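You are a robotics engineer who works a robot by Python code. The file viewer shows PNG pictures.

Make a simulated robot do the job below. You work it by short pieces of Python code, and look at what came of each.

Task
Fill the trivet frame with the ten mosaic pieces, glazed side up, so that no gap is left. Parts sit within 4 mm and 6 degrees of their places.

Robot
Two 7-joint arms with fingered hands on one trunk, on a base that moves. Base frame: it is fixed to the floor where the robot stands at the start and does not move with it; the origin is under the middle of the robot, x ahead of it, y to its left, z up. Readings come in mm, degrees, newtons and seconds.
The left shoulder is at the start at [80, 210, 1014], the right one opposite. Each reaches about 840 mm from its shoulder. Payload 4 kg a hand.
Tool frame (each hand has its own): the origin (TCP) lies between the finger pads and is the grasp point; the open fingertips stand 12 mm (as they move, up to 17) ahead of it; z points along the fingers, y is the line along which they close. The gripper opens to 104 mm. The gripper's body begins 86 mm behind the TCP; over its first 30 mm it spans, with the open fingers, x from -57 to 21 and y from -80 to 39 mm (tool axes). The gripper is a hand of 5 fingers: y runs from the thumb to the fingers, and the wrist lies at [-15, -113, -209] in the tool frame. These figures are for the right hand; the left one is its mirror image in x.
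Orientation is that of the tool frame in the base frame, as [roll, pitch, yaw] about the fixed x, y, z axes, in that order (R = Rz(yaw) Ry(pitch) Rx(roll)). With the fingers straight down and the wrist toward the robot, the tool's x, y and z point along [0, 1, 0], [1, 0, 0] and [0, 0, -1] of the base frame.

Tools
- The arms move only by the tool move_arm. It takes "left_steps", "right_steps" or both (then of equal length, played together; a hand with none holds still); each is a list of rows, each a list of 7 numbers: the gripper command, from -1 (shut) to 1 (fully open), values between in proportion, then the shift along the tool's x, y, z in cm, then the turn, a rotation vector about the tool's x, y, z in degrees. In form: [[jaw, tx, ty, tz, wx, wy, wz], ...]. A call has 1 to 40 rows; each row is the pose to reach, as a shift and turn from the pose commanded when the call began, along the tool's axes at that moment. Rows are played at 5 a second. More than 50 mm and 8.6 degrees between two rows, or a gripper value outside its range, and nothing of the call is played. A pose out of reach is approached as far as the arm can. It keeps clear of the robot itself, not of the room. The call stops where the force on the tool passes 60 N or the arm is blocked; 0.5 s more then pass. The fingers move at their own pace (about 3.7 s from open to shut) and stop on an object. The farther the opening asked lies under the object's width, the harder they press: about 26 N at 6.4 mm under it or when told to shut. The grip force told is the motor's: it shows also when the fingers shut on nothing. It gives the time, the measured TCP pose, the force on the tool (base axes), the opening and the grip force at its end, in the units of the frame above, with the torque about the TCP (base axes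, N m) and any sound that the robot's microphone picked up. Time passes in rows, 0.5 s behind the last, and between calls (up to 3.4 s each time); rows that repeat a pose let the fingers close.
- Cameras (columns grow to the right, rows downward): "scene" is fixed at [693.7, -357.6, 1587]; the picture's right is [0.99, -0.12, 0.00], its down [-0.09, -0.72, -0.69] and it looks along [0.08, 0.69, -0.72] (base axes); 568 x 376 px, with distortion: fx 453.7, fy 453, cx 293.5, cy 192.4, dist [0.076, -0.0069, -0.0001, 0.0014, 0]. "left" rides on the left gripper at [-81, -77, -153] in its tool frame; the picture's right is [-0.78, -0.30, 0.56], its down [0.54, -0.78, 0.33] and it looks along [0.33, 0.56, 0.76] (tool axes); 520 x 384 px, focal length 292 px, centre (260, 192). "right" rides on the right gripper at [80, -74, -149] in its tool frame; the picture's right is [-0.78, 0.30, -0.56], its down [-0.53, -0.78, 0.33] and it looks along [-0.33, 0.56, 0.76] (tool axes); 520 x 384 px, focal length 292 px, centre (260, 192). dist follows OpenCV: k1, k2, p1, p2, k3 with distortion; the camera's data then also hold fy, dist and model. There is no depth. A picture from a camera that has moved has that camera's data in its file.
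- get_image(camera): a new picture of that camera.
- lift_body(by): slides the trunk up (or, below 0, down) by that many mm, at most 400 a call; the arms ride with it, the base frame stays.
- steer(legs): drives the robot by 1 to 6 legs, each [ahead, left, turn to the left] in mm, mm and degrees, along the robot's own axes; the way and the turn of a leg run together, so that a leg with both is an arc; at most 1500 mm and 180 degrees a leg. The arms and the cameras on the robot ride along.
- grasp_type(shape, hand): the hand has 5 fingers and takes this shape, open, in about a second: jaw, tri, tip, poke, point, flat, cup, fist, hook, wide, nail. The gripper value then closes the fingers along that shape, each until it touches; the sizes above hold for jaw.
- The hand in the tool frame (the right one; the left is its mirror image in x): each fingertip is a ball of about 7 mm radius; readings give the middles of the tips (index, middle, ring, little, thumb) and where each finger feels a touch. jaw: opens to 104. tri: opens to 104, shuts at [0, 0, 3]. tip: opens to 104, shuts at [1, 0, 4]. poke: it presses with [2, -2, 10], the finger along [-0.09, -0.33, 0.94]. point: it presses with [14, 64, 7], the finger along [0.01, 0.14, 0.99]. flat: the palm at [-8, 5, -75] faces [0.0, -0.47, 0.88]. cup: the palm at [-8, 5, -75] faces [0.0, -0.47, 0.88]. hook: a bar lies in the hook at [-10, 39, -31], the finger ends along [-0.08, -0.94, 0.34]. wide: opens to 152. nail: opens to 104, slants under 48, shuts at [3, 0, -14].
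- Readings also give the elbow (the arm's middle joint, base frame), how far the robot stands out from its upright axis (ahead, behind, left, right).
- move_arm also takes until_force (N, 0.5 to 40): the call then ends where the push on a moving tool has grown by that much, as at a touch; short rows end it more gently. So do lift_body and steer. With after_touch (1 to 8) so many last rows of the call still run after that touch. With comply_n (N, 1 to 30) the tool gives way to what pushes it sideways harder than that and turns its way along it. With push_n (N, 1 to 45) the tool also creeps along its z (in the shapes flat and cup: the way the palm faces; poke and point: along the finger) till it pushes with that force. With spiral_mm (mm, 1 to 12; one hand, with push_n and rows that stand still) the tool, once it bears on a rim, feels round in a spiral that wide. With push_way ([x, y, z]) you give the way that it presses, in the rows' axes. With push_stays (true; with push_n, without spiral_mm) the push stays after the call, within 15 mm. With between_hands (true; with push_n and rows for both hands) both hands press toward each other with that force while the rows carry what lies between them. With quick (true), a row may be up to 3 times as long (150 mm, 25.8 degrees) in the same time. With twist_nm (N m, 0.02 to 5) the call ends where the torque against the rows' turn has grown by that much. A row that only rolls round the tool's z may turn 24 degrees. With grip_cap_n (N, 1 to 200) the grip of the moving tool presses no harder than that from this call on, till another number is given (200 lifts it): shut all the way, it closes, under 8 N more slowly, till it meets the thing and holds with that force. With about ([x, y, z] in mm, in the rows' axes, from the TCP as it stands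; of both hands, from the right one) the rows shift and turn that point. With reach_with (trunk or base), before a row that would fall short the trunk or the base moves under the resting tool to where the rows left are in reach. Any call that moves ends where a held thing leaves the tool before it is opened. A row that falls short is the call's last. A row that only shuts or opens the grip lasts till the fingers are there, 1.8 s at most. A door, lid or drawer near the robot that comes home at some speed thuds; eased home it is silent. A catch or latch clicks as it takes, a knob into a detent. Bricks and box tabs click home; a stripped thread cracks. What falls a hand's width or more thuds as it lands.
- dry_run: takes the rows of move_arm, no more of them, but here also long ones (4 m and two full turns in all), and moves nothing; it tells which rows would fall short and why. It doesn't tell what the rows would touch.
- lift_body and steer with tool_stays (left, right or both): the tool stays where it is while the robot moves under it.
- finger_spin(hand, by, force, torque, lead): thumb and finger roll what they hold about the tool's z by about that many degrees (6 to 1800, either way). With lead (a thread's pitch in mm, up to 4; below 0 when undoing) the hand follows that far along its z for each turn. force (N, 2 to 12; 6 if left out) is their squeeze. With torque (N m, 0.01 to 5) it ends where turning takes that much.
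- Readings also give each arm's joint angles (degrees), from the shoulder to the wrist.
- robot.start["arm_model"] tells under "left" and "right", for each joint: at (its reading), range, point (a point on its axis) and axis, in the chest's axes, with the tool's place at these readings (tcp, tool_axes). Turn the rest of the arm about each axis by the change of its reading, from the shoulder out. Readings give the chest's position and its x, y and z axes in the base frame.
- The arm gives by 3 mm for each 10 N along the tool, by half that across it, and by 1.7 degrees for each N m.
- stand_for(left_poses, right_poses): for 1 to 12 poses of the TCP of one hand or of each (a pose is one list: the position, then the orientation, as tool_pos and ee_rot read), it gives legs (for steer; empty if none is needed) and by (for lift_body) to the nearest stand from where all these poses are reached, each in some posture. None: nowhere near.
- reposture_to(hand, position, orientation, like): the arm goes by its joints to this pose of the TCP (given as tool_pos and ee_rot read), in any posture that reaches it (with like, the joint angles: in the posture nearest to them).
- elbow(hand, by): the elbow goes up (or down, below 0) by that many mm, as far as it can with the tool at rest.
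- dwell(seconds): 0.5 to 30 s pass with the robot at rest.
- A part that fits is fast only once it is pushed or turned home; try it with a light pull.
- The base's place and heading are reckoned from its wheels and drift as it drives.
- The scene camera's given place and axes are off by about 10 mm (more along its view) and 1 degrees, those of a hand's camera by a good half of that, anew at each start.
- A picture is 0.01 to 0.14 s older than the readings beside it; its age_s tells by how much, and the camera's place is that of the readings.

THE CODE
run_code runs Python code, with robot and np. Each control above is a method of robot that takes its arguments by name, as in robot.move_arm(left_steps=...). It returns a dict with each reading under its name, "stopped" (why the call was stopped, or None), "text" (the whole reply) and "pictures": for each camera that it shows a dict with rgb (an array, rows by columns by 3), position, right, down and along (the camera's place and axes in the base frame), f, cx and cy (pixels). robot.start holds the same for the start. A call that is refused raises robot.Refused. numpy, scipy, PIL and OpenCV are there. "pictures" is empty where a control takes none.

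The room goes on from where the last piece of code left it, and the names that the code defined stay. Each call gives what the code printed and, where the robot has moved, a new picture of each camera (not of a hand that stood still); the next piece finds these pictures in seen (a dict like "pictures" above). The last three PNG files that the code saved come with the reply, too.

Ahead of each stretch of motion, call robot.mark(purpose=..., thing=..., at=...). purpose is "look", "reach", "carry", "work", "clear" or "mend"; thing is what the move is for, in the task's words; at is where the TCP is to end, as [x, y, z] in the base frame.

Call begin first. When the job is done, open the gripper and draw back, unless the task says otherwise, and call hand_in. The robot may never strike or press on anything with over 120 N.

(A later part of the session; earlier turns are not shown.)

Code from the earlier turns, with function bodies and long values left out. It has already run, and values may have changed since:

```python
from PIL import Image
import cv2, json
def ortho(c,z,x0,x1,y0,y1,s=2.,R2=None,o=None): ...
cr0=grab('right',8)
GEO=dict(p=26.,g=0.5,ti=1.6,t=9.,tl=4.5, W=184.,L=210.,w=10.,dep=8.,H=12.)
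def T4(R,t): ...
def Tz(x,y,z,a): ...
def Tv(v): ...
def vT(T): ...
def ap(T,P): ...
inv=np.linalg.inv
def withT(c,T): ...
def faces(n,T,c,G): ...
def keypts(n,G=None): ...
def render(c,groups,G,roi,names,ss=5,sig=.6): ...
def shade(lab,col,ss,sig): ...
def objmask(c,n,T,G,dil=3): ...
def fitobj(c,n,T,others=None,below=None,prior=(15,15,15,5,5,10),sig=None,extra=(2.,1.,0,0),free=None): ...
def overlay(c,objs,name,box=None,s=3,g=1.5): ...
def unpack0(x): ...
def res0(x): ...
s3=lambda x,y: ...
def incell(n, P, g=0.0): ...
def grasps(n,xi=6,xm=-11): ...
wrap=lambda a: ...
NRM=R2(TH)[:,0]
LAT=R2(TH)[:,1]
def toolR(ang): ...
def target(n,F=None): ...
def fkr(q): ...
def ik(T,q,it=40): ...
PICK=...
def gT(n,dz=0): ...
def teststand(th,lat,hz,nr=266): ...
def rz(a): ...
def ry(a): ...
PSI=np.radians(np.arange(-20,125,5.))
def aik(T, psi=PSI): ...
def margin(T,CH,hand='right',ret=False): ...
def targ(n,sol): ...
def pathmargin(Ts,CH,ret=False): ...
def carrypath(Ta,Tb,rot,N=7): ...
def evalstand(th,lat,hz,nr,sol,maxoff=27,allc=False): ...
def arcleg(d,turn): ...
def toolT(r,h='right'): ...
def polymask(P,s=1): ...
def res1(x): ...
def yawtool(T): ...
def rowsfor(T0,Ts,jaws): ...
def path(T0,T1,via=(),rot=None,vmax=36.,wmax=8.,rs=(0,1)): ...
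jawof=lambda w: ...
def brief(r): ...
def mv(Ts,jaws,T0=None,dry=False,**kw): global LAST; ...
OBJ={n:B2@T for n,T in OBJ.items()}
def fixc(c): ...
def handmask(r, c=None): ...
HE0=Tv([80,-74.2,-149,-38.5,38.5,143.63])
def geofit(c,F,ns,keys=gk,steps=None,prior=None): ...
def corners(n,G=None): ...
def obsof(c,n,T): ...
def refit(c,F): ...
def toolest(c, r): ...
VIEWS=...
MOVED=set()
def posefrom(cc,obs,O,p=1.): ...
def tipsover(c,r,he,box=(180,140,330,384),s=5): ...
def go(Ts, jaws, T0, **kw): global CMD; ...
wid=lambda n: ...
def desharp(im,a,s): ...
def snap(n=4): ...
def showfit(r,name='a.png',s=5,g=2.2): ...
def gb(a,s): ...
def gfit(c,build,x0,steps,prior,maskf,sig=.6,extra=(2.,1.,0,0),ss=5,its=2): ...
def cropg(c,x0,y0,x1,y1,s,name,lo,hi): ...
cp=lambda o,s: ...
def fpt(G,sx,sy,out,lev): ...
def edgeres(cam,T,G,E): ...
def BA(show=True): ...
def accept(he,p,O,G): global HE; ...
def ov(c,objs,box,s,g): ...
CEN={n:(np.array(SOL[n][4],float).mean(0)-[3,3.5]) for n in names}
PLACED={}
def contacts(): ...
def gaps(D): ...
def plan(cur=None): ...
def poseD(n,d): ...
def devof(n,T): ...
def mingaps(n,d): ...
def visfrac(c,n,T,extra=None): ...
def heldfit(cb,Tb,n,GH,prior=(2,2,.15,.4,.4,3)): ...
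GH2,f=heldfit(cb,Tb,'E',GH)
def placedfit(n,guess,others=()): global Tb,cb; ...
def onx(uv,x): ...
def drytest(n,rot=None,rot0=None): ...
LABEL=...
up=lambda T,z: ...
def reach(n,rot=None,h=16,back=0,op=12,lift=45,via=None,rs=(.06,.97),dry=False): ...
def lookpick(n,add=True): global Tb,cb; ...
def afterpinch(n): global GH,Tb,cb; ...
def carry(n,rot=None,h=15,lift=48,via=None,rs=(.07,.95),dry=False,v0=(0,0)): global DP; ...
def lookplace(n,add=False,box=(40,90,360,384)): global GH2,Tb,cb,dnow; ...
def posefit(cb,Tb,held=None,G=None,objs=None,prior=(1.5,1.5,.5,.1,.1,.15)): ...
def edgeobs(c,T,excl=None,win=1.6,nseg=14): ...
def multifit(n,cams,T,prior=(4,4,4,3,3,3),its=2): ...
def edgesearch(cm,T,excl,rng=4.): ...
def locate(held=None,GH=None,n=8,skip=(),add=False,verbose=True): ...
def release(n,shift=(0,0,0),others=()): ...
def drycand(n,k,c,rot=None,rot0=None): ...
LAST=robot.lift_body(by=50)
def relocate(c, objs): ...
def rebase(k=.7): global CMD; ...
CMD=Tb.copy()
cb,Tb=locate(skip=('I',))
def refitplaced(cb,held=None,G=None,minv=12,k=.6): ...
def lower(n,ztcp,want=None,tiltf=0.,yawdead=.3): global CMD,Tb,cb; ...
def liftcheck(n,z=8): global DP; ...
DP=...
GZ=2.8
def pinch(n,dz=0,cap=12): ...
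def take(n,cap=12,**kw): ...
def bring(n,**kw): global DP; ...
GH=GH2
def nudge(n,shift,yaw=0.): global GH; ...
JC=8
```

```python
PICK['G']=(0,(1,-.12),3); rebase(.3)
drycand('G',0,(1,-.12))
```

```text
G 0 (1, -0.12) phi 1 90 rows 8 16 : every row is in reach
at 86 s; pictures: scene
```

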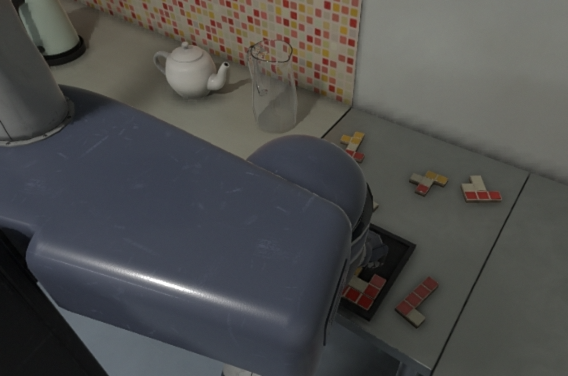

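```python
JC=11; jcl=lambda n:jawof(wid(n)-JC)
def pinch(n,dz=0,cap=12):
    Tp=OBJ[n]@gT(n,GZ+dz)@T4(np.eye(3),[0,1.,0]); jo=jawof(LAST['right_width'])
    T0=Tb.copy(); T0[:3,3]=(Tb[:3,3]+CMD[:3,3])/2; T0[2,3]=CMD[2,3]
    e=vT(inv(T0)@Tp); e[3:]*=np.abs(e[3:])>.5; Tp=T0@Tv(e)
    Ts=path(T0,Tp,via=[np.r_[Tp[:2,3],T0[2,3]-1]],vmax=8,wmax=2)
    go(Ts+[Tp,Tp],[jo]*(len(Ts)+1)+[jcl(n)],T0,grip_cap_n=cap)
    afterpinch(n)
def carry(n,rot=None,h=15,lift=48,via=None,rs=(.07,.95),dry=False,v0=(0,0),want=None):
    global DP
    DP=plan(); Tf=poseD(n,DP[n] if want is None else want)@inv(GH); Th=up(Tf,h); T0=CMD.copy()
    Ts=[up(T0,3)]+path(up(T0,3),up(Th,2),via=[T0[:3,3]+[*v0,lift]]+(via or [])+[Th[:3,3]+[0,0,22]],rot=rot,rs=rs)+[Th]
    if dry: return go(Ts,jcl(n),T0,dry=True)
    MOVED.add(n); robot.mark(purpose='carry',thing=LABEL[n],at=up(Tf,7)[:3,3].round().tolist())
    return go(Ts,jcl(n),T0)
def lower(n,ztcp,want=None,tiltf=0.,yawdead=.3,kc=.4):
    global cb,Tb,CMD
    want=np.array(DP[n] if want is None else want,float)
    T0=Tb.copy(); T0[:3,3]+=kc*np.clip(CMD[:3,3]-Tb[:3,3],-1.2,1.2)
    d=devof(n,T0@GH2); c=OBJ['frame']@Tz(*(CEN[n]*GEO['p']),GEO['t']-GEO['dep'],0)
    tl=np.radians(d[3:5]*(1-tiltf)); want[:2]+=np.array([tl[1],-tl[0]])*GEO['t']/2
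    if abs(want[2]-d[5])<yawdead: want[2]=d[5]
    at=lambda z,s=1.:c@Tv(np.r_[d[:2]+(want[:2]-d[:2])*s,z,d[3:5]*(1-tiltf*s),d[5]+(want[2]-d[5])*s])@inv(Tv(d))@inv(c)@T0
    ze=ztcp-at(0)[2,3]; zm=max(min(13.5,d[2]),ze)
    Ts=[at((d[2]*2+zm)/3,.7),at((d[2]+zm*2)/3),at(zm)]+[at(z) for z in np.linspace(zm,ze,int(np.ceil((zm-ze)/1.3))+1)[1:]]
    r=go(Ts,jcl(n),T0,until_force=2.5)
    lookplace(n)
    if r['stopped']: CMD[2,3]=Tb[2,3]
def release(n,others=()):
    robot.mark(purpose='clear',thing=LABEL[n],at=(Tb[:3,3]+[0,0,30]).round().tolist())
    go([Tb],jawof(wid(n)+7),Tb)
    placedfit(n,poseD(n,dnow[[0,1,5]]),others)
GZ=3.0
take('G')
```

```text
stopped None | pos [1052.8, 340.3, 848.5] [179.9, 0.1, 141.0] F [0.4, 0.6, -0.2] [0.04, 0.0, -0.02] w 88.3 grip 0.1
 tips [[8.7, 50.3, 4.2], [-7.9, 50.1, 4.3], [-24.8, -6.9, -55.9], [-35.8, -7.7, -61.7], [-0.1, -51.1, 2.7]] 
 q [18.1, 33.7, -5.7, 71.5, 1.8, -67.8, 2.3] elbow [820.4, 12.5, 962.0] chest [495.3, -79.9, 1223.9] {"right joints allow a turn about the tool's z of": [100.0, -90.0]}
 err [ 0.11  0.01  1.22 -0.11 -0.04  0.08]
locate [-0.45  0.19 -0.24  0.   -0.    0.  ] search [-0.1 -0.1] edges {0: 0, 1: 0, 2: 0, 3: 0}  {'G': (18, [0.0, 0.0])} vs cmd [-0.84  0.27  0.9  -0.14 -0.12  0.12]
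G seen off by [ 0.09 -0.01  0.03] 2.1
to go [ 0.87 -0.21 15.1   0.14  0.12 -0.15]
stopped None | pos [1051.5, 342.3, 833.6] [179.9, 0.1, 141.0] F [0.0, -0.4, -0.5] [0.0, 0.01, -0.01] w 71.1 grip 11.9
 tips [[9.7, 41.6, 4.7], [-9.8, 42.1, 3.8], [-24.9, -7.4, -60.3], [-35.6, -6.6, -65.9], [-0.2, -42.8, 3.4]] 
 q [18.0, 33.0, -5.7, 69.4, 1.7, -65.0, 2.4] elbow [818.6, 11.3, 959.7] chest [495.5, -79.6, 1223.9] {'left_mean force': [0.27, -0.05, 0.05], 'right_mean force': [0.13, -0.01, 0.03], 'right_touch': [[8.6, 37.1, 4.3], [-9.3, 37.0, 3.5], None, None, [-0.3, -37.4, 3.4]], "right joints allow a turn about the tool's z of": [100.0, -90.0]}
 err [ 2.39 -0.34  0.11  0.03  0.08 -0.05]
locate [ 0. -0.  0.  0. -0. -0.] search [0. 0.] edges {0: 0, 1: 0, 2: 0, 3: 0}  {} vs cmd [ 1.14  0.65  0.6  -0.07 -0.03  0.1 ]
G shifted by [ 1.36  1.23 -0.65] 1.89
free [ 0.08 -0.08 -0.23  0.36  0.05  0.12] in hand [ 0.17  0.19 -2.4  -0.11 -0.06 -0.49]
at 91 s; pictures: scene, right, a.png
```

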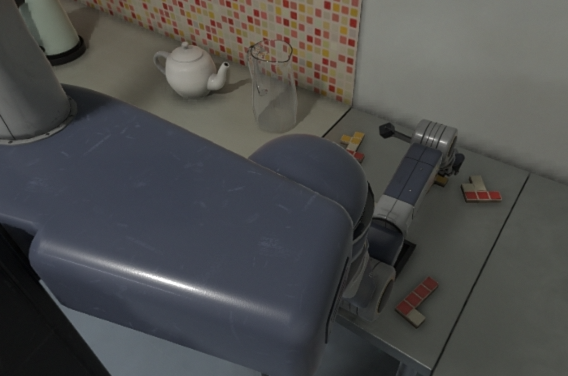

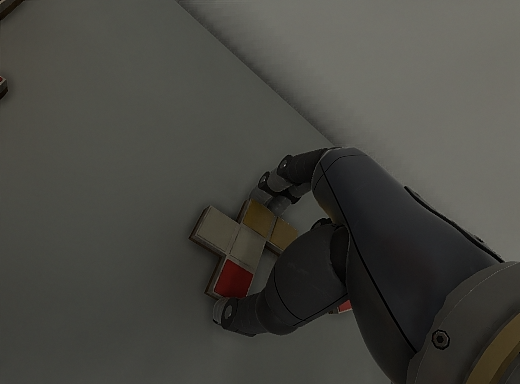

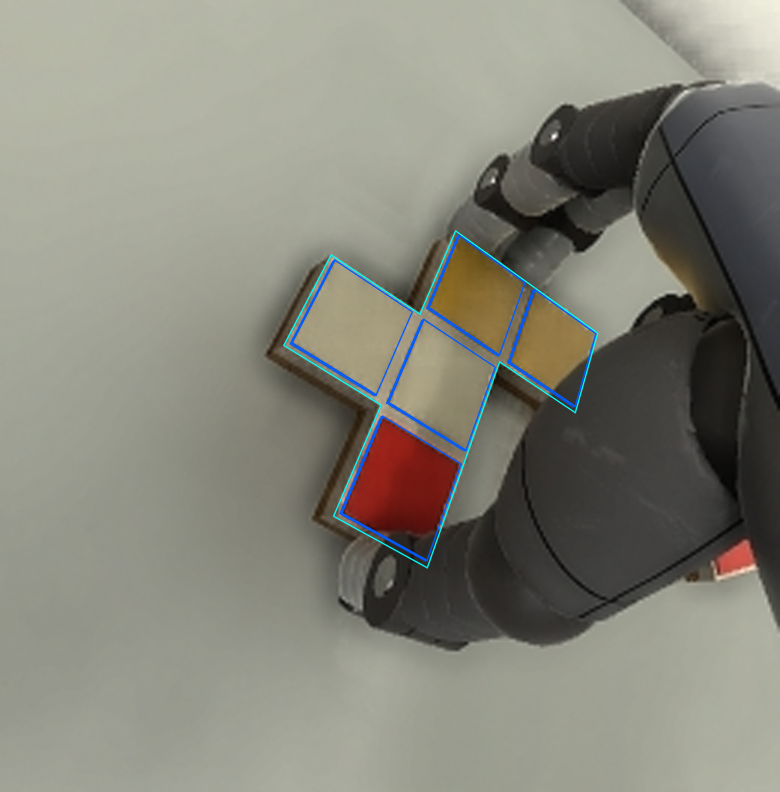

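```python
GH=inv(gT('G')@Tv([.3,.1,-2.65,0,-.05,-.45]))
bring('G',h=16,want=[1.8,.7,.2])
```

```text
17 every row is in reach
right fingertips at the last pose, as now bent (base frame): [[840.0, 144.0, 855.0], [851.0, 158.0, 855.0], [899.0, 140.0, 918.0], [906.0, 148.0, 924.0], [911.0, 98.0, 855.0]]
stopped None | pos [877.9, 126.2, 859.2] [180.0, 0.2, -129.2] F [-1.3, -0.3, -0.3] [-0.02, -0.04, 0.04] w 69.9 grip 11.4
 tips [[9.7, 41.6, 4.7], [-7.7, 42.0, 4.1], [-24.7, -5.7, -64.8], [-37.0, -5.5, -71.6], [-0.2, -42.8, 3.4]] 
 q [67.9, 13.5, -39.6, 103.9, 50.3, -115.0, -82.9] elbow [774.4, -111.6, 927.9] chest [495.1, -80.3, 1223.9] {'right_touch': [[9.7, 37.0, 4.2], [-7.8, 36.9, 4.1], None, None, [-0.5, -37.8, 2.6]], "right joints allow a turn about the tool's z of": [180.0, -160.0]}
 err [-0.98  0.74 -0.64 -0.06 -0.16 -0.05]
locate [-0.34  1.24 -2.49  2.3  -0.1  -0.01] search [-0.1  0.3] edges {0: 0, 1: 0, 2: 0, 3: 0}  {'A': (20, [-0.6, -1.1]), 'B': (23, [0.2, 0.6]), 'D': (24, [-1.0, 1.5]), 'E': (5, [-0.9, -0.9]), 'I': (23, [1.3, -0.2]), 'J': (5, [-3.8, 2.5])} vs cmd [-0.76  2.09 -3.21  2.22 -0.28 -0.07]
held: change [-3.2   1.04  0.83  0.04  2.83 -0.42] rms 0.65 in hand [-0.75  3.24 -1.73 -2.83 -0.1  -0.87]
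   free [ 1.51 -0.49 19.95 -5.04 -0.28 -0.16]
held: change [-2.47  0.6  -0.02 -0.04  0.08  0.25] rms 0.65 in hand [-0.29  2.55 -2.66 -0.08 -0.01 -0.2 ]
   dev [ 1.95  0.2  19.08 -2.29 -0.34  0.52] want [ 0.84  0.21 -0.46] {'B-x': 2.6, 'B-y': 0.5, 'rim-y': 2.0, 'B+y': 1.9} tcp z 861.8
   D was [-0.37 -0.47  0.47] seen [ 0.25 -1.56 -0.88]
   I was [-0.43 -0.49  0.24] seen [-1.27 -0.68  1.08]
   A was [-0.26  0.26  0.07] seen [-0.85  0.21 -2.3 ]
   B was [0.42 0.64 0.33] seen [-0.53  0.95  1.42]
[ 0.67  0.57 -0.38]
at 94 s; pictures: scene, right, a.png
```

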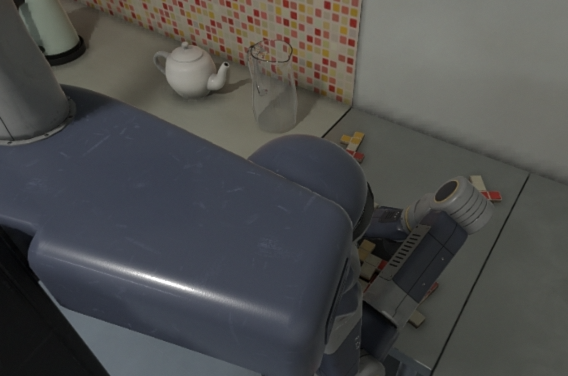

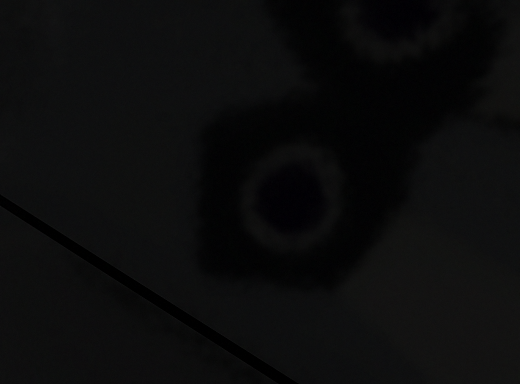

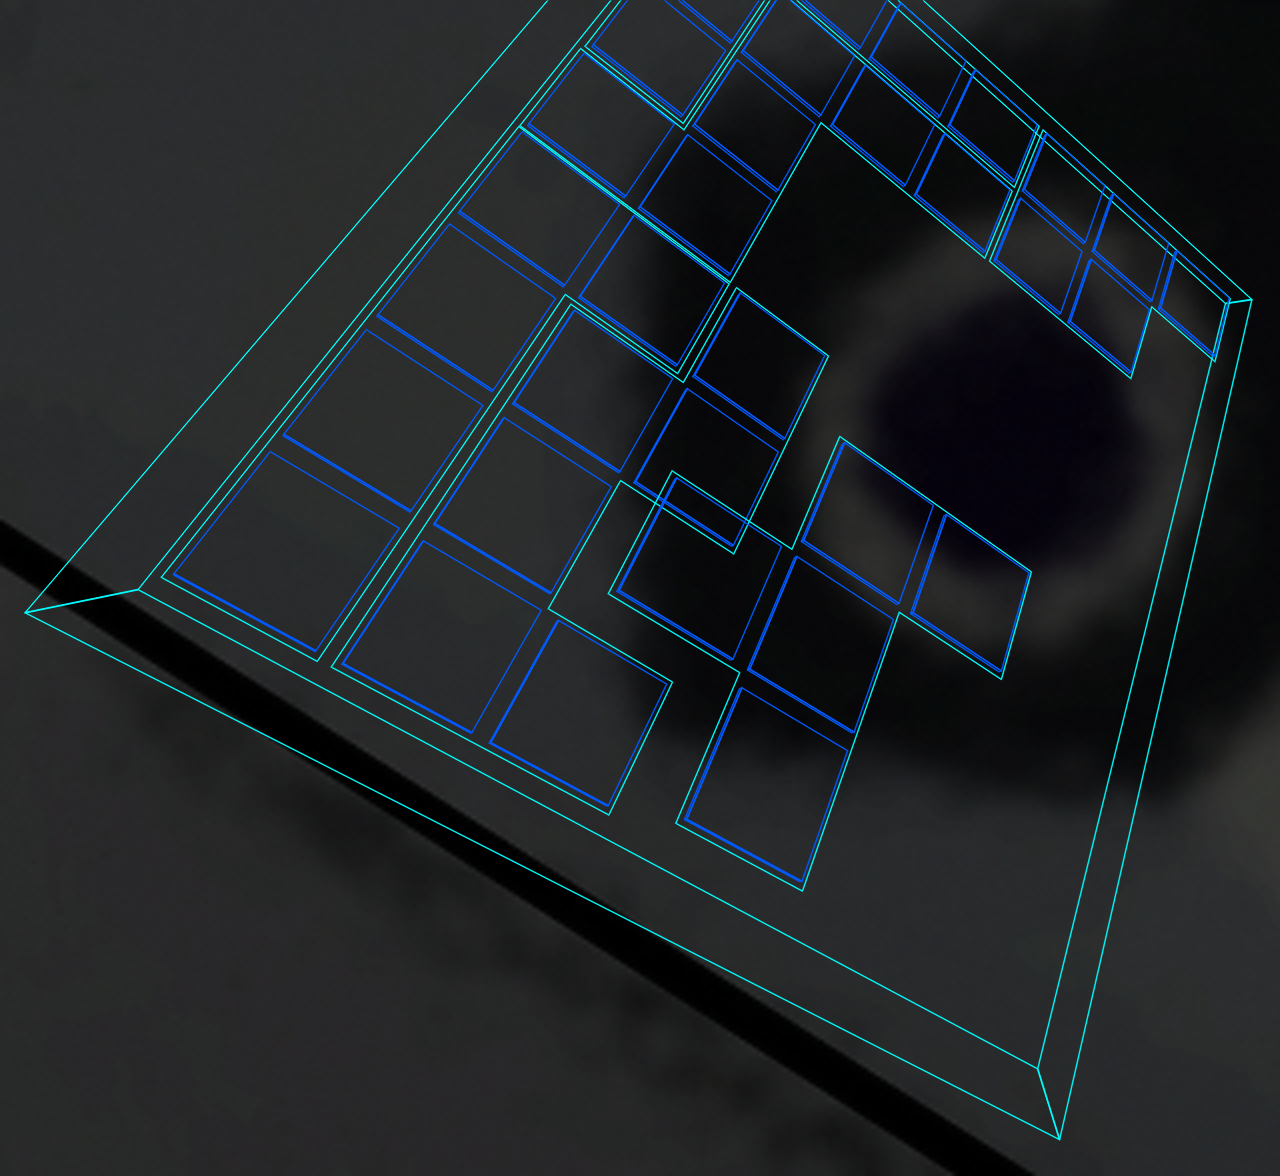

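```python
VIEWS.pop()
PLACED.update(D=np.array([-.37,-.47,.47]),I=np.array([-.43,-.49,.24]),A=np.array([-.28,.24,.05]),B=np.array([.42,.64,.33]))
for m in PLACED: OBJ[m]=poseD(m,PLACED[m])
def chest(r=None):
    r=r or LAST; U,_,V=np.linalg.svd(np.array(r['chest axes']).T); return T4(U@V,r['chest position'])
def camgap(q):
    p,R,pts,axs=fkr(np.array(q,float)); c=p+R@HE0[:3,3]; a=pts[5]-pts[4]; a/=np.linalg.norm(a); d=c-pts[5]; return np.linalg.norm(d-a*min(0,d@a))
def table(T):
    Q,El=aik(inv(chest())@T)
    for q,e,ps in list(zip(Q,ap(chest(),El),PSI))[::2]: print(round(np.degrees(ps)),q.round(),e.round(),'camgap',round(camgap(q)))
print(camgap(LAST['right_joint angles']),camgap([2.8,22.4,6.1,101,38.1,-112.6,-65]),camgap([26.4,33.2,14.3,72.9,30.2,-103.8,-82.5]))
table(toolT(LAST))
```

```text
25.858422230585802 48.19118841750966 47.64710176866747
-20 [ -19.   20.   63.  103.   20. -128. -105.] [712.  -2. 939.] camgap 30
-10 [  -2.   14.   40.  103.   31. -124.  -96.] [730. -40. 929.] camgap 17
0 [  34.   11.   -0.  103.   41. -120.  -89.] [752. -77. 926.] camgap 15
10 [  68.   14.  -41.  103.   50. -114.  -83.] [ 777. -113.  929.] camgap 27
20 [  85.   20.  -63.  103.   58. -108.  -78.] [ 803. -145.  939.] camgap 42
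30 [  92.   27.  -75.  103.   66. -101.  -74.] [ 832. -173.  955.] camgap 57
40 [ 95.  35. -84. 103.  72. -94. -71.] [ 860. -197.  978.] camgap 71
50 [ 95.  43. -90. 103.  78. -86. -69.] [ 888. -215. 1005.] camgap 83
60 [ 95.  51. -96. 103.  84. -78. -68.] [ 915. -227. 1036.] camgap 94
70 [  93.   59. -101.  103.   91.  -71.  -68.] [ 940. -233. 1071.] camgap 103
80 [  91.   66. -107.  103.   97.  -63.  -68.] [ 962. -232. 1108.] camgap 109
90 [  88.   74. -112.  103.  104.  -55.  -70.] [ 981. -225. 1147.] camgap 114
100 [  85.   81. -117.  103.  112.  -48.  -73.] [ 995. -211. 1185.] camgap 117
110 [  81.   88. -123.  103.  122.  -41.  -78.] [1005. -191. 1222.] camgap 119
120 [  76.   94. -129.  103.  135.  -34.  -86.] [1011. -166. 1257.] camgap 119
at 94 s; pictures: none, as the robot has not moved
```

```python
c0b=withT(cr0,VIEWS[0]['camT'])
o=ortho(c0b,820,-1400,-600,-100,900,1.,R2=np.stack([LAT,NRM],1),o=np.zeros(2))
o=np.clip(o*1.6,0,255).astype(np.uint8).copy()
for P in ([882,-212],[940,-233]):
    cv2.circle(o,(int(np.dot(P,LAT)+1400),int(900-np.dot(P,NRM))),75,(0,255,0),2)
Image.fromarray(o[:,::-1]).save('a.png')
```

```text
at 94 s; pictures: a.png
```

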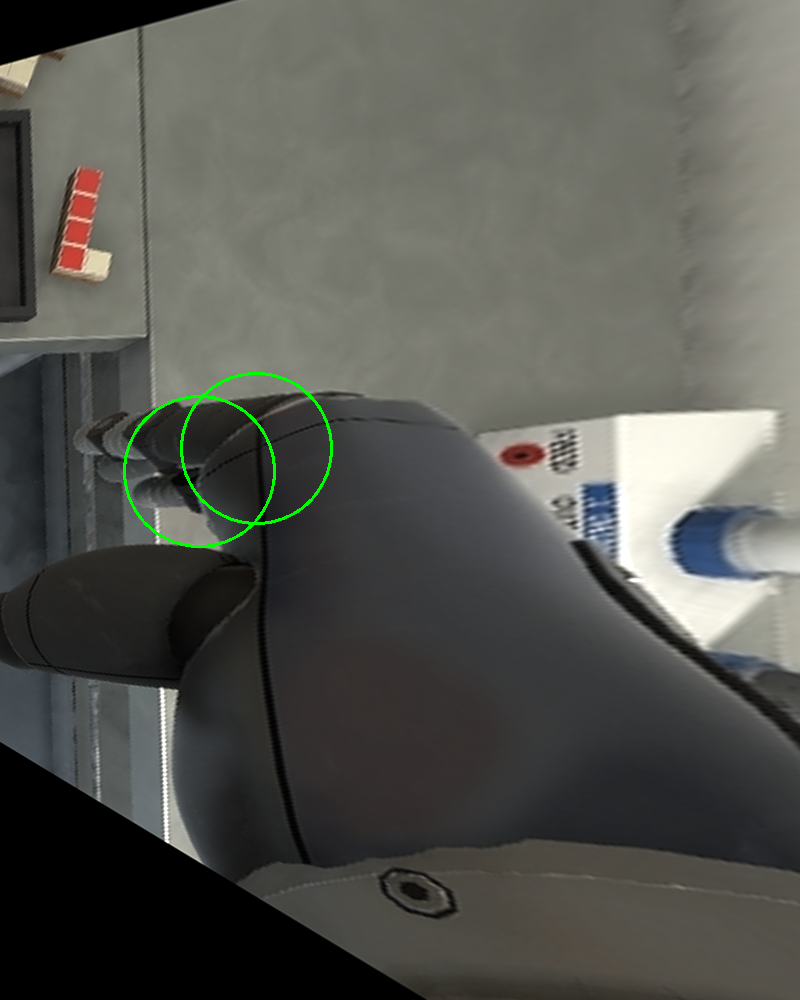

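```python
LAST=robot.elbow(hand='right',by=65); brief(LAST)
lookplace('G',add=True); refitplaced(cb,'G',GH2); DP=plan(); print(DP['G'])
```

```text
stopped None | pos [878.1, 126.0, 858.9] [180.0, 0.1, -129.3] F [0.8, -0.6, -1.0] [-0.03, 0.02, -0.02] w 69.1 grip 12.1
 tips [[9.7, 41.6, 4.7], [-8.7, 42.3, 3.2], [-24.9, -4.1, -65.3], [-37.0, -5.5, -71.6], [-0.2, -42.8, 3.4]] 
 q [95.7, 40.0, -88.3, 103.9, 76.1, -89.3, -69.6] elbow [875.3, -210.9, 993.1] chest [496.3, -81.4, 1223.2] {'right_touch': [[8.7, 37.3, 3.6], [-9.5, 36.7, 3.9], None, None, [0.5, -36.8, 3.0]]}
locate [ 0.38 -0.03  0.55  0.07  0.06 -0.05] search [ 0.3 -0.1] edges {0: 8, 1: 5, 2: 5, 3: 14} 0.22 {'A': (20, [0.0, -0.0]), 'B': (22, [0.0, -0.1]), 'D': (24, [-0.1, 0.0]), 'E': (5, [-0.3, -0.3]), 'I': (23, [0.0, -0.1]), 'J': (5, [0.6, 0.6])} vs cmd [-0.05  0.51  0.2   0.   -0.01 -0.02]
held: change [-0.09 -0.27 -0.03  0.64 -0.02  0.29] rms 1.48 in hand [ 0.62  0.17 -2.71  0.02 -0.69 -0.16]
   free [ 2.11  1.11 15.77  0.01  0.63  0.5 ]
held: change [-0.17 -0.19  0.13  0.39  0.29  0.17] rms 1.47 in hand [ 0.52  0.25 -2.51 -0.29 -0.44 -0.28]
   dev [ 2.03  1.03 15.94 -0.29  0.38  0.39] want [ 0.67  0.57 -0.38] {'B-x': 2.8, 'B-y': 1.4, 'rim-y': 2.9, 'B+y': 1.1} tcp z 858.4
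   D was [-0.37 -0.47  0.47] seen [-0.27 -0.4   0.49]
   I was [-0.43 -0.49  0.24] seen [-0.31 -0.47  0.13]
   A was [-0.28  0.24  0.05] seen [-0.25  0.18  0.01]
   B was [0.42 0.64 0.33] seen [0.41 0.58 0.22]
[ 0.81  0.16 -0.49]
at 96 s; pictures: scene, a.png
```

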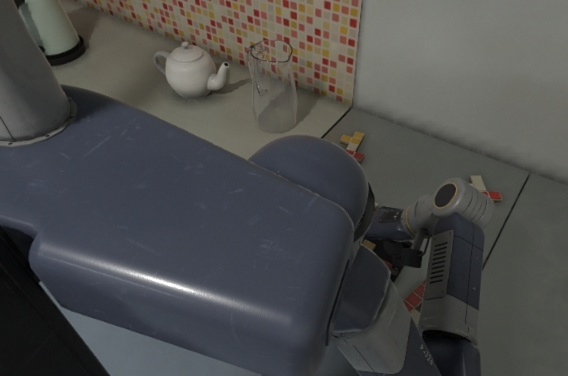

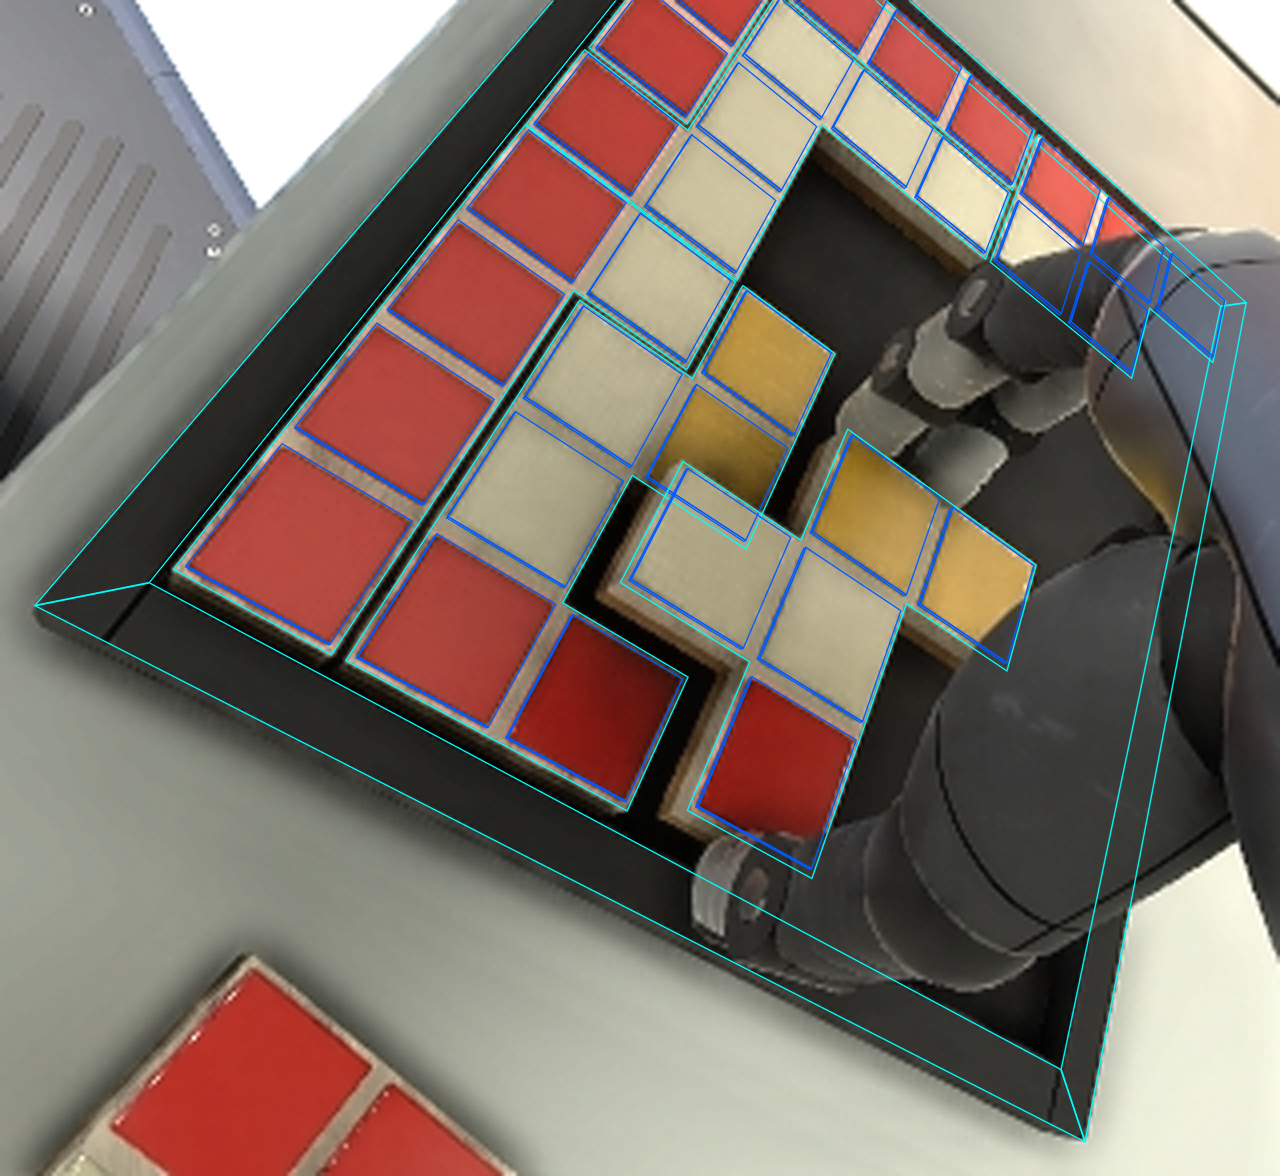

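```python
GH=GH2; lower('G',850.0,want=[1.6,.7,.3])
```

```text
stopped None | pos [877.0, 124.1, 850.7] [180.0, 0.1, -129.3] F [0.1, 0.1, -0.9] [0.01, 0.0, -0.03] w 69.1 grip 12.4
 tips [[9.7, 41.6, 4.7], [-8.7, 42.3, 3.2], [-24.9, -4.1, -65.3], [-37.0, -5.5, -71.6], [-0.2, -42.8, 3.4]] 
 q [96.4, 39.8, -89.8, 102.9, 75.7, -88.1, -70.8] elbow [874.6, -213.7, 993.5] chest [496.0, -81.1, 1223.4] {'right_touch': [[8.5, 37.7, 4.7], [-8.6, 36.9, 3.8], None, None, [0.2, -37.3, 3.3]], "right joints allow a turn about the tool's z of": [180.0, -160.0]}
 err [ 0.86 -0.1  -0.7  -0.06 -0.05  0.06]
locate [-0.92  0.34 -0.19  0.01  0.02 -0.06] search [0.3 0.1] edges {0: 11, 1: 5, 2: 1, 3: 14} 0.22 {'A': (20, [-0.0, -0.1]), 'B': (20, [0.1, 0.0]), 'D': (24, [-0.0, -0.0]), 'E': (6, [-0.1, -0.1]), 'I': (24, [-0.1, -0.0]), 'J': (4, [0.7, 0.7])} vs cmd [-0.56  0.72  0.04 -0.05 -0.07 -0.06]
held: change [-0.09  0.09  0.22  0.24  0.1  -0.08] rms 1.46 in hand [ 0.43  0.34 -2.29 -0.39 -0.68 -0.35]
   free [ 2.08  1.05  7.87 -0.34  0.56  0.36]
held: change [ 0.   -0.02 -0.01  0.13  0.05 -0.1 ] rms 1.45 in hand [ 0.54  0.25 -2.52 -0.33 -0.57 -0.37]
   dev [ 2.18  1.15  7.65 -0.29  0.45  0.34] want [ 0.81  0.16 -0.49] {'B-x': 3.0, 'B-y': 1.6, 'rim-y': 3.0, 'B+y': 0.9} tcp z 850.1
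at 98 s; pictures: scene, right, a.png
```

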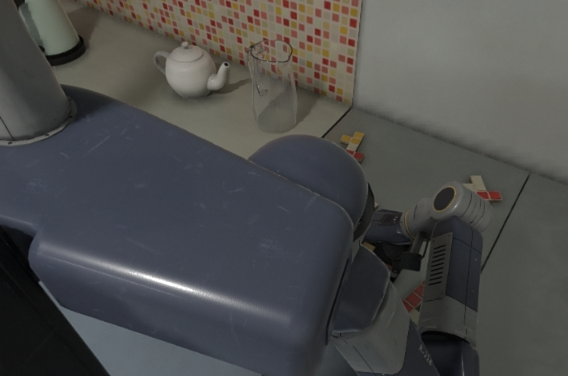

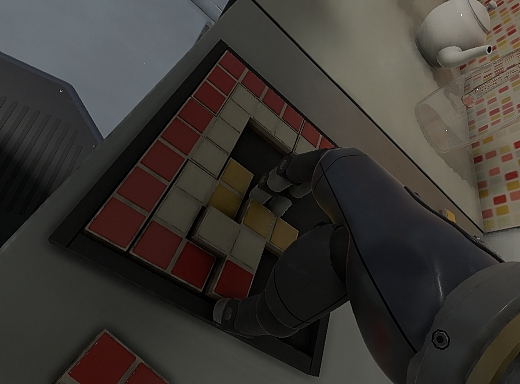

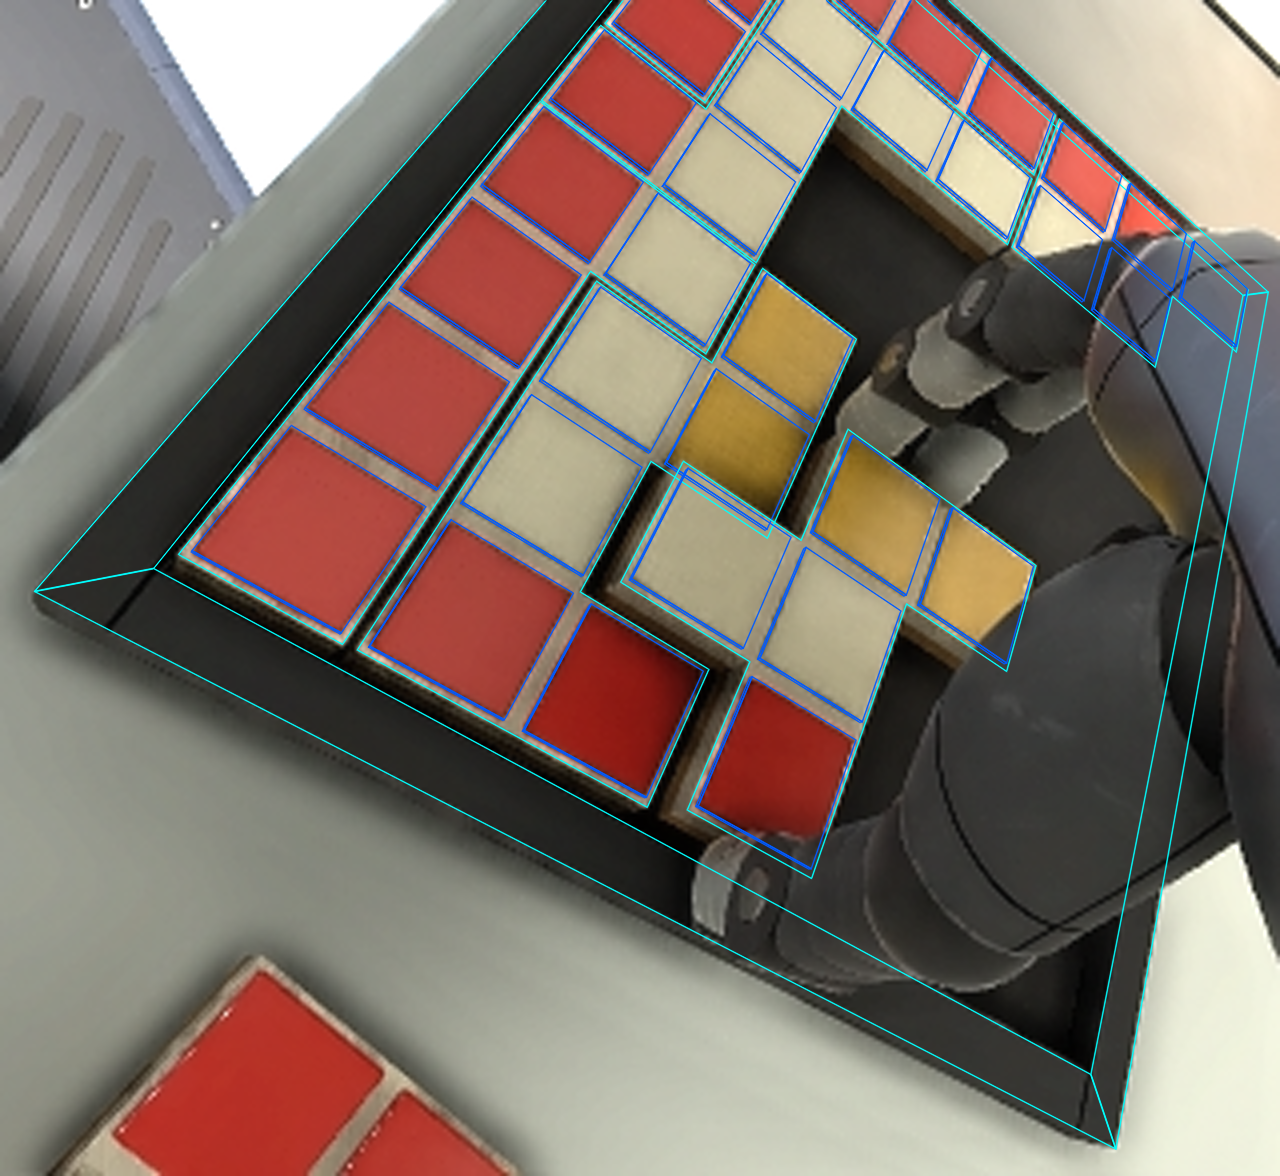

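```python
def slide(n,pts,yaw=0.,look=True):
    F=OBJ['frame']@Tz(*(CEN[n]*GEO['p']),0,0); Ts=[F@Tz(*p,yaw*(i+1)/len(pts))@inv(F)@Tb for i,p in enumerate(pts)]
    r=go(Ts,jcl(n),Tb,until_force=3.)
    if look: lookplace(n)
    return r
slide('G',[(-1.3,-1.2,0),(-2.5,-2.3,0),(-3.4,-3.1,0),(-4.,-3.7,0)],look=False)
PLACED['B']=np.array([-.4,-1.1,.2]); OBJ['B']=poseD('B',PLACED['B'])
cb,Tb=locate('G',GH,skip=('B',)); refitplaced(cb,'G',GH2,k=1.); lookplace('G'); DP=plan(); print(DP)
```

```text
stopped None | pos [877.7, 120.3, 850.0] [180.0, 0.1, -129.4] F [0.2, 0.8, 0.2] [0.0, 0.06, -0.03] w 70.6 grip 11.9
 tips [[9.7, 41.6, 4.7], [-8.7, 42.3, 3.2], [-24.9, -4.1, -65.3], [-37.0, -5.5, -71.6], [-0.2, -42.8, 3.4]] 
 q [98.0, 39.6, -90.5, 103.5, 75.7, -88.5, -71.4] elbow [872.9, -217.4, 993.9] chest [495.9, -80.9, 1223.4] {'right_touch': [[9.1, 37.0, 4.5], [-9.6, 36.9, 4.4], None, None, [-0.4, -36.9, 3.0]], "right joints allow a turn about the tool's z of": [10.0, -160.0]}
 err [-0.15  0.19  0.08 -0.01  0.01  0.21]
locate [-0.2   0.05 -0.44  0.02  0.02 -0.05] search [ 0.5 -0.1] edges {0: 11, 1: 5, 2: 3, 3: 14} 0.18 {'A': (20, [0.0, -0.1]), 'D': (24, [-0.0, 0.0]), 'E': (6, [-0.1, -0.2]), 'I': (24, [-0.1, -0.0]), 'J': (5, [0.7, 0.6])} vs cmd [-0.55  1.31  0.42 -0.09 -0.09  0.02]
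   D was [-0.31 -0.43  0.48] seen [-0.29 -0.43  0.59]
   I was [-0.36 -0.48  0.17] seen [-0.35 -0.57  0.15]
   A was [-0.26  0.2   0.02] seen [-0.31  0.1   0.01]
   B was [-0.4 -1.1  0.2] seen [-0.84 -1.07 -0.04]
locate [-0.18  0.07 -0.39  0.01  0.   -0.05] search [ 0.5 -0.1] edges {0: 11, 1: 5, 2: 3, 3: 14} 0.19 {'A': (20, [-0.0, -0.0]), 'B': (14, [0.0, -0.1]), 'D': (24, [-0.0, 0.0]), 'E': (6, [-0.2, -0.1]), 'I': (24, [-0.1, -0.0]), 'J': (5, [0.7, 0.6])} vs cmd [-0.54  1.33  0.47 -0.09 -0.11  0.02]
held: change [-0.16 -0.03  0.37  0.77 -0.12 -0.35] rms 1.51 in hand [ 0.56  0.43 -2.18 -0.17 -1.21 -0.63]
   free [-1.83 -2.09  7.61 -0.08  1.05  0.01]
held: change [-0.06 -0.12  0.19  0.57 -0.06 -0.38] rms 1.52 in hand [ 0.63  0.33 -2.35 -0.22 -1.01 -0.66]
   dev [-1.75 -1.99  7.42 -0.14  0.85 -0.03] want [ 0.81  0.16 -0.49] {'B-x': 0.3, 'B-y': 0.3, 'rim-y': -0.1, 'B+y': 2.1} tcp z 849.7
{'E': array([-0.31,  0.05,  0.09]), 'D': array([-0.29, -0.43,  0.59]), 'I': array([-0.35, -0.57,  0.15]), 'A': array([-0.31,  0.1 ,  0.01]), 'B': array([-0.84, -1.07, -0.04]), 'C': array([ 0.52, -0.4 ,  0.2 ]), 'F': array([ 0.11, -0.81, -0.01]), 'G': array([-0.26, -1.06,  0.06]), 'H': array([ 0.36, -1.14,  0.16]), 'J': array([ 0.85, -0.63, -0.06])}
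at 99 s; pictures: scene, right, a.png
```

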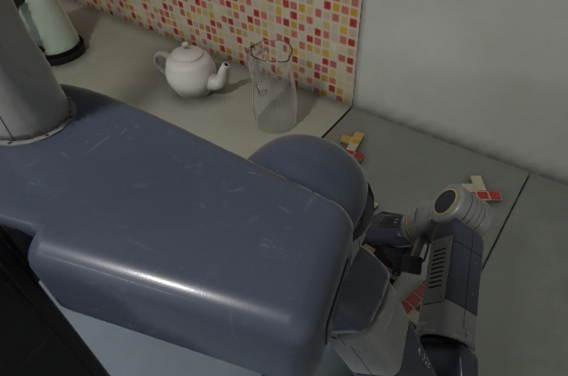

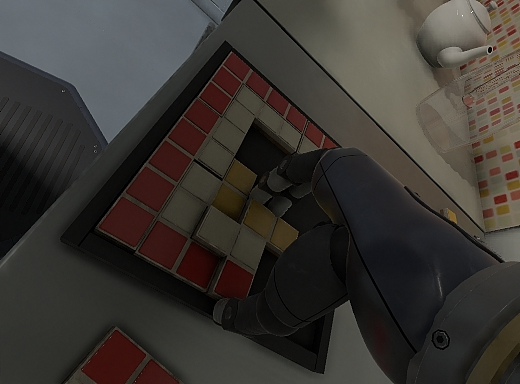

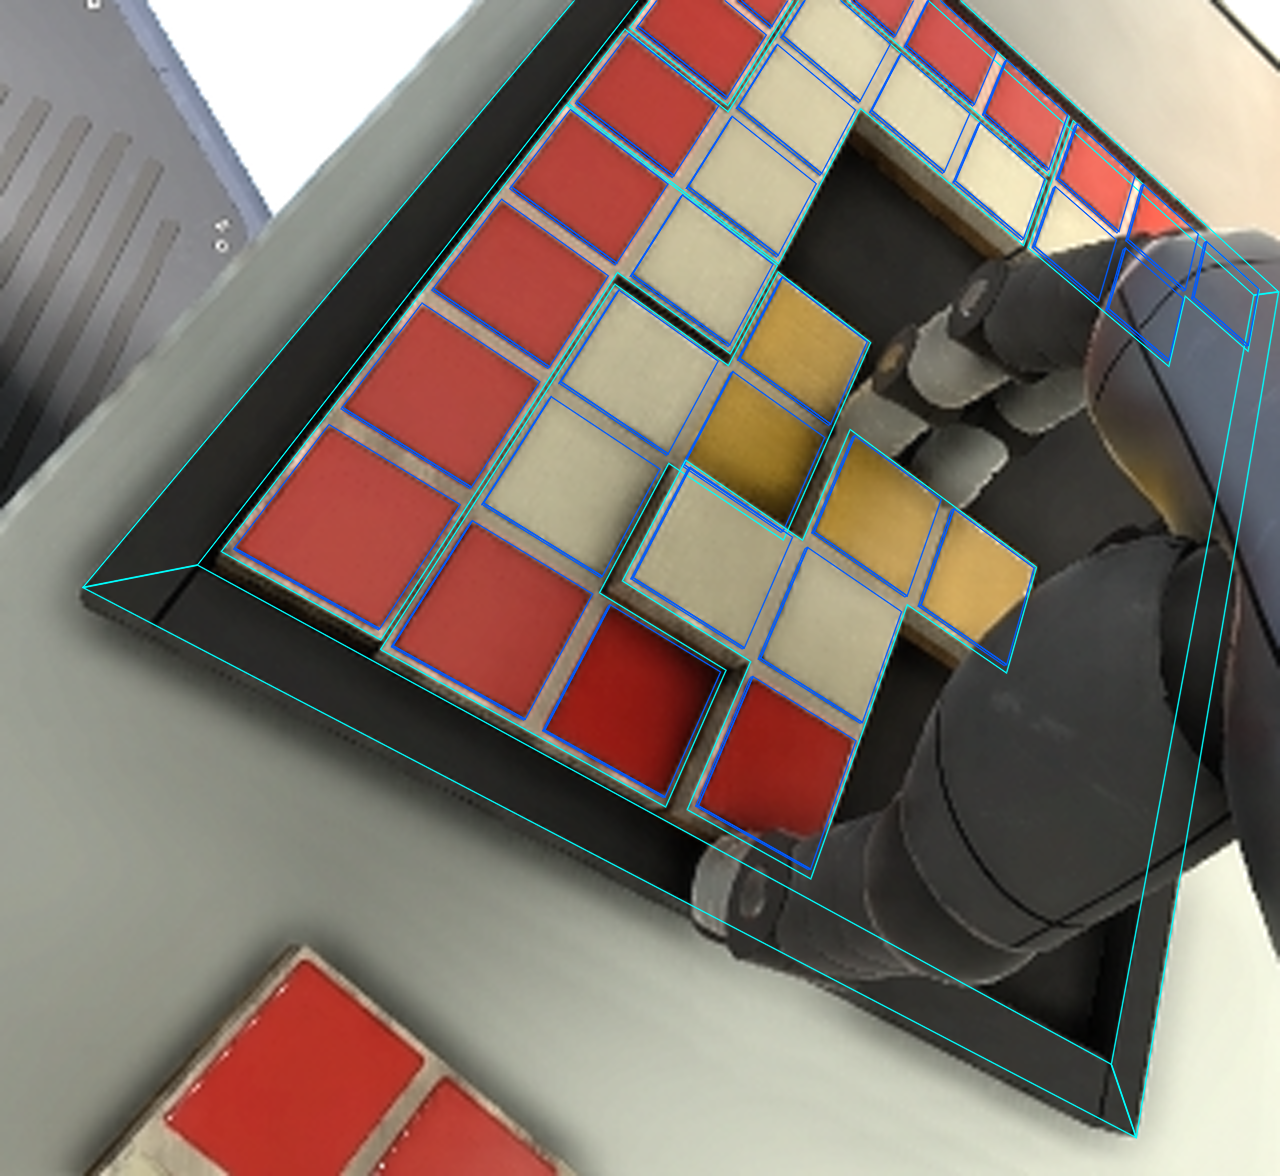

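```python
slide('G',[(.6,.8,-.3),(.7,.9,-1.3)])
if min(mingaps('G',dnow[[0,1,5]]).values())>.45: release('G',('B',))
```

```text
stopped None | pos [877.7, 120.4, 849.7] [180.0, 0.1, -129.4] F [-0.5, 0.9, -0.1] [0.02, 0.02, -0.05] w 70.6 grip 11.8
 tips [[9.7, 41.6, 4.7], [-8.7, 42.3, 3.2], [-24.9, -4.1, -65.3], [-37.0, -5.5, -71.6], [-0.2, -42.8, 3.4]] 
 q [98.0, 39.5, -90.5, 103.5, 75.7, -88.4, -71.4] elbow [872.9, -217.4, 993.9] chest [495.9, -81.0, 1223.4] {'right_touch': [[9.1, 37.2, 3.5], [-9.5, 37.3, 4.1], None, None, [0.8, -36.6, 2.5]], "right joints allow a turn about the tool's z of": [10.0, -160.0]}
 err [ 0.45 -1.25 -1.34  0.04  0.06  0.13]
locate [-0.13  0.06 -0.51  0.02 -0.   -0.04] search [ 0.3 -0.1] edges {0: 11, 1: 5, 2: 2, 3: 14} 0.19 {'A': (20, [-0.1, -0.1]), 'B': (14, [0.1, 0.0]), 'D': (24, [-0.0, -0.0]), 'E': (6, [-0.2, -0.1]), 'I': (24, [-0.1, -0.0]), 'J': (5, [0.8, 0.6])} vs cmd [ 0.18  0.48 -0.67 -0.07 -0.11  0.04]
held: change [-0.32  0.06  0.64  1.14 -0.23 -0.26] rms 1.55 in hand [ 0.48  0.59 -1.93 -0.06 -1.58 -0.55]
   free [-1.93 -2.22  7.72  0.01  1.43  0.07]
held: change [-0.05 -0.21  0.07  0.87 -0.27 -0.29] rms 1.55 in hand [ 0.75  0.32 -2.5  -0.01 -1.32 -0.57]
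   dev [-1.66 -1.95  7.14  0.06  1.16  0.05] want [-0.26 -1.06  0.06] {'B-x': 0.4, 'B-y': 0.3, 'rim-y': -0.0, 'B+y': 2.1} tcp z 849.5
at 100 s; pictures: scene, a.png
```

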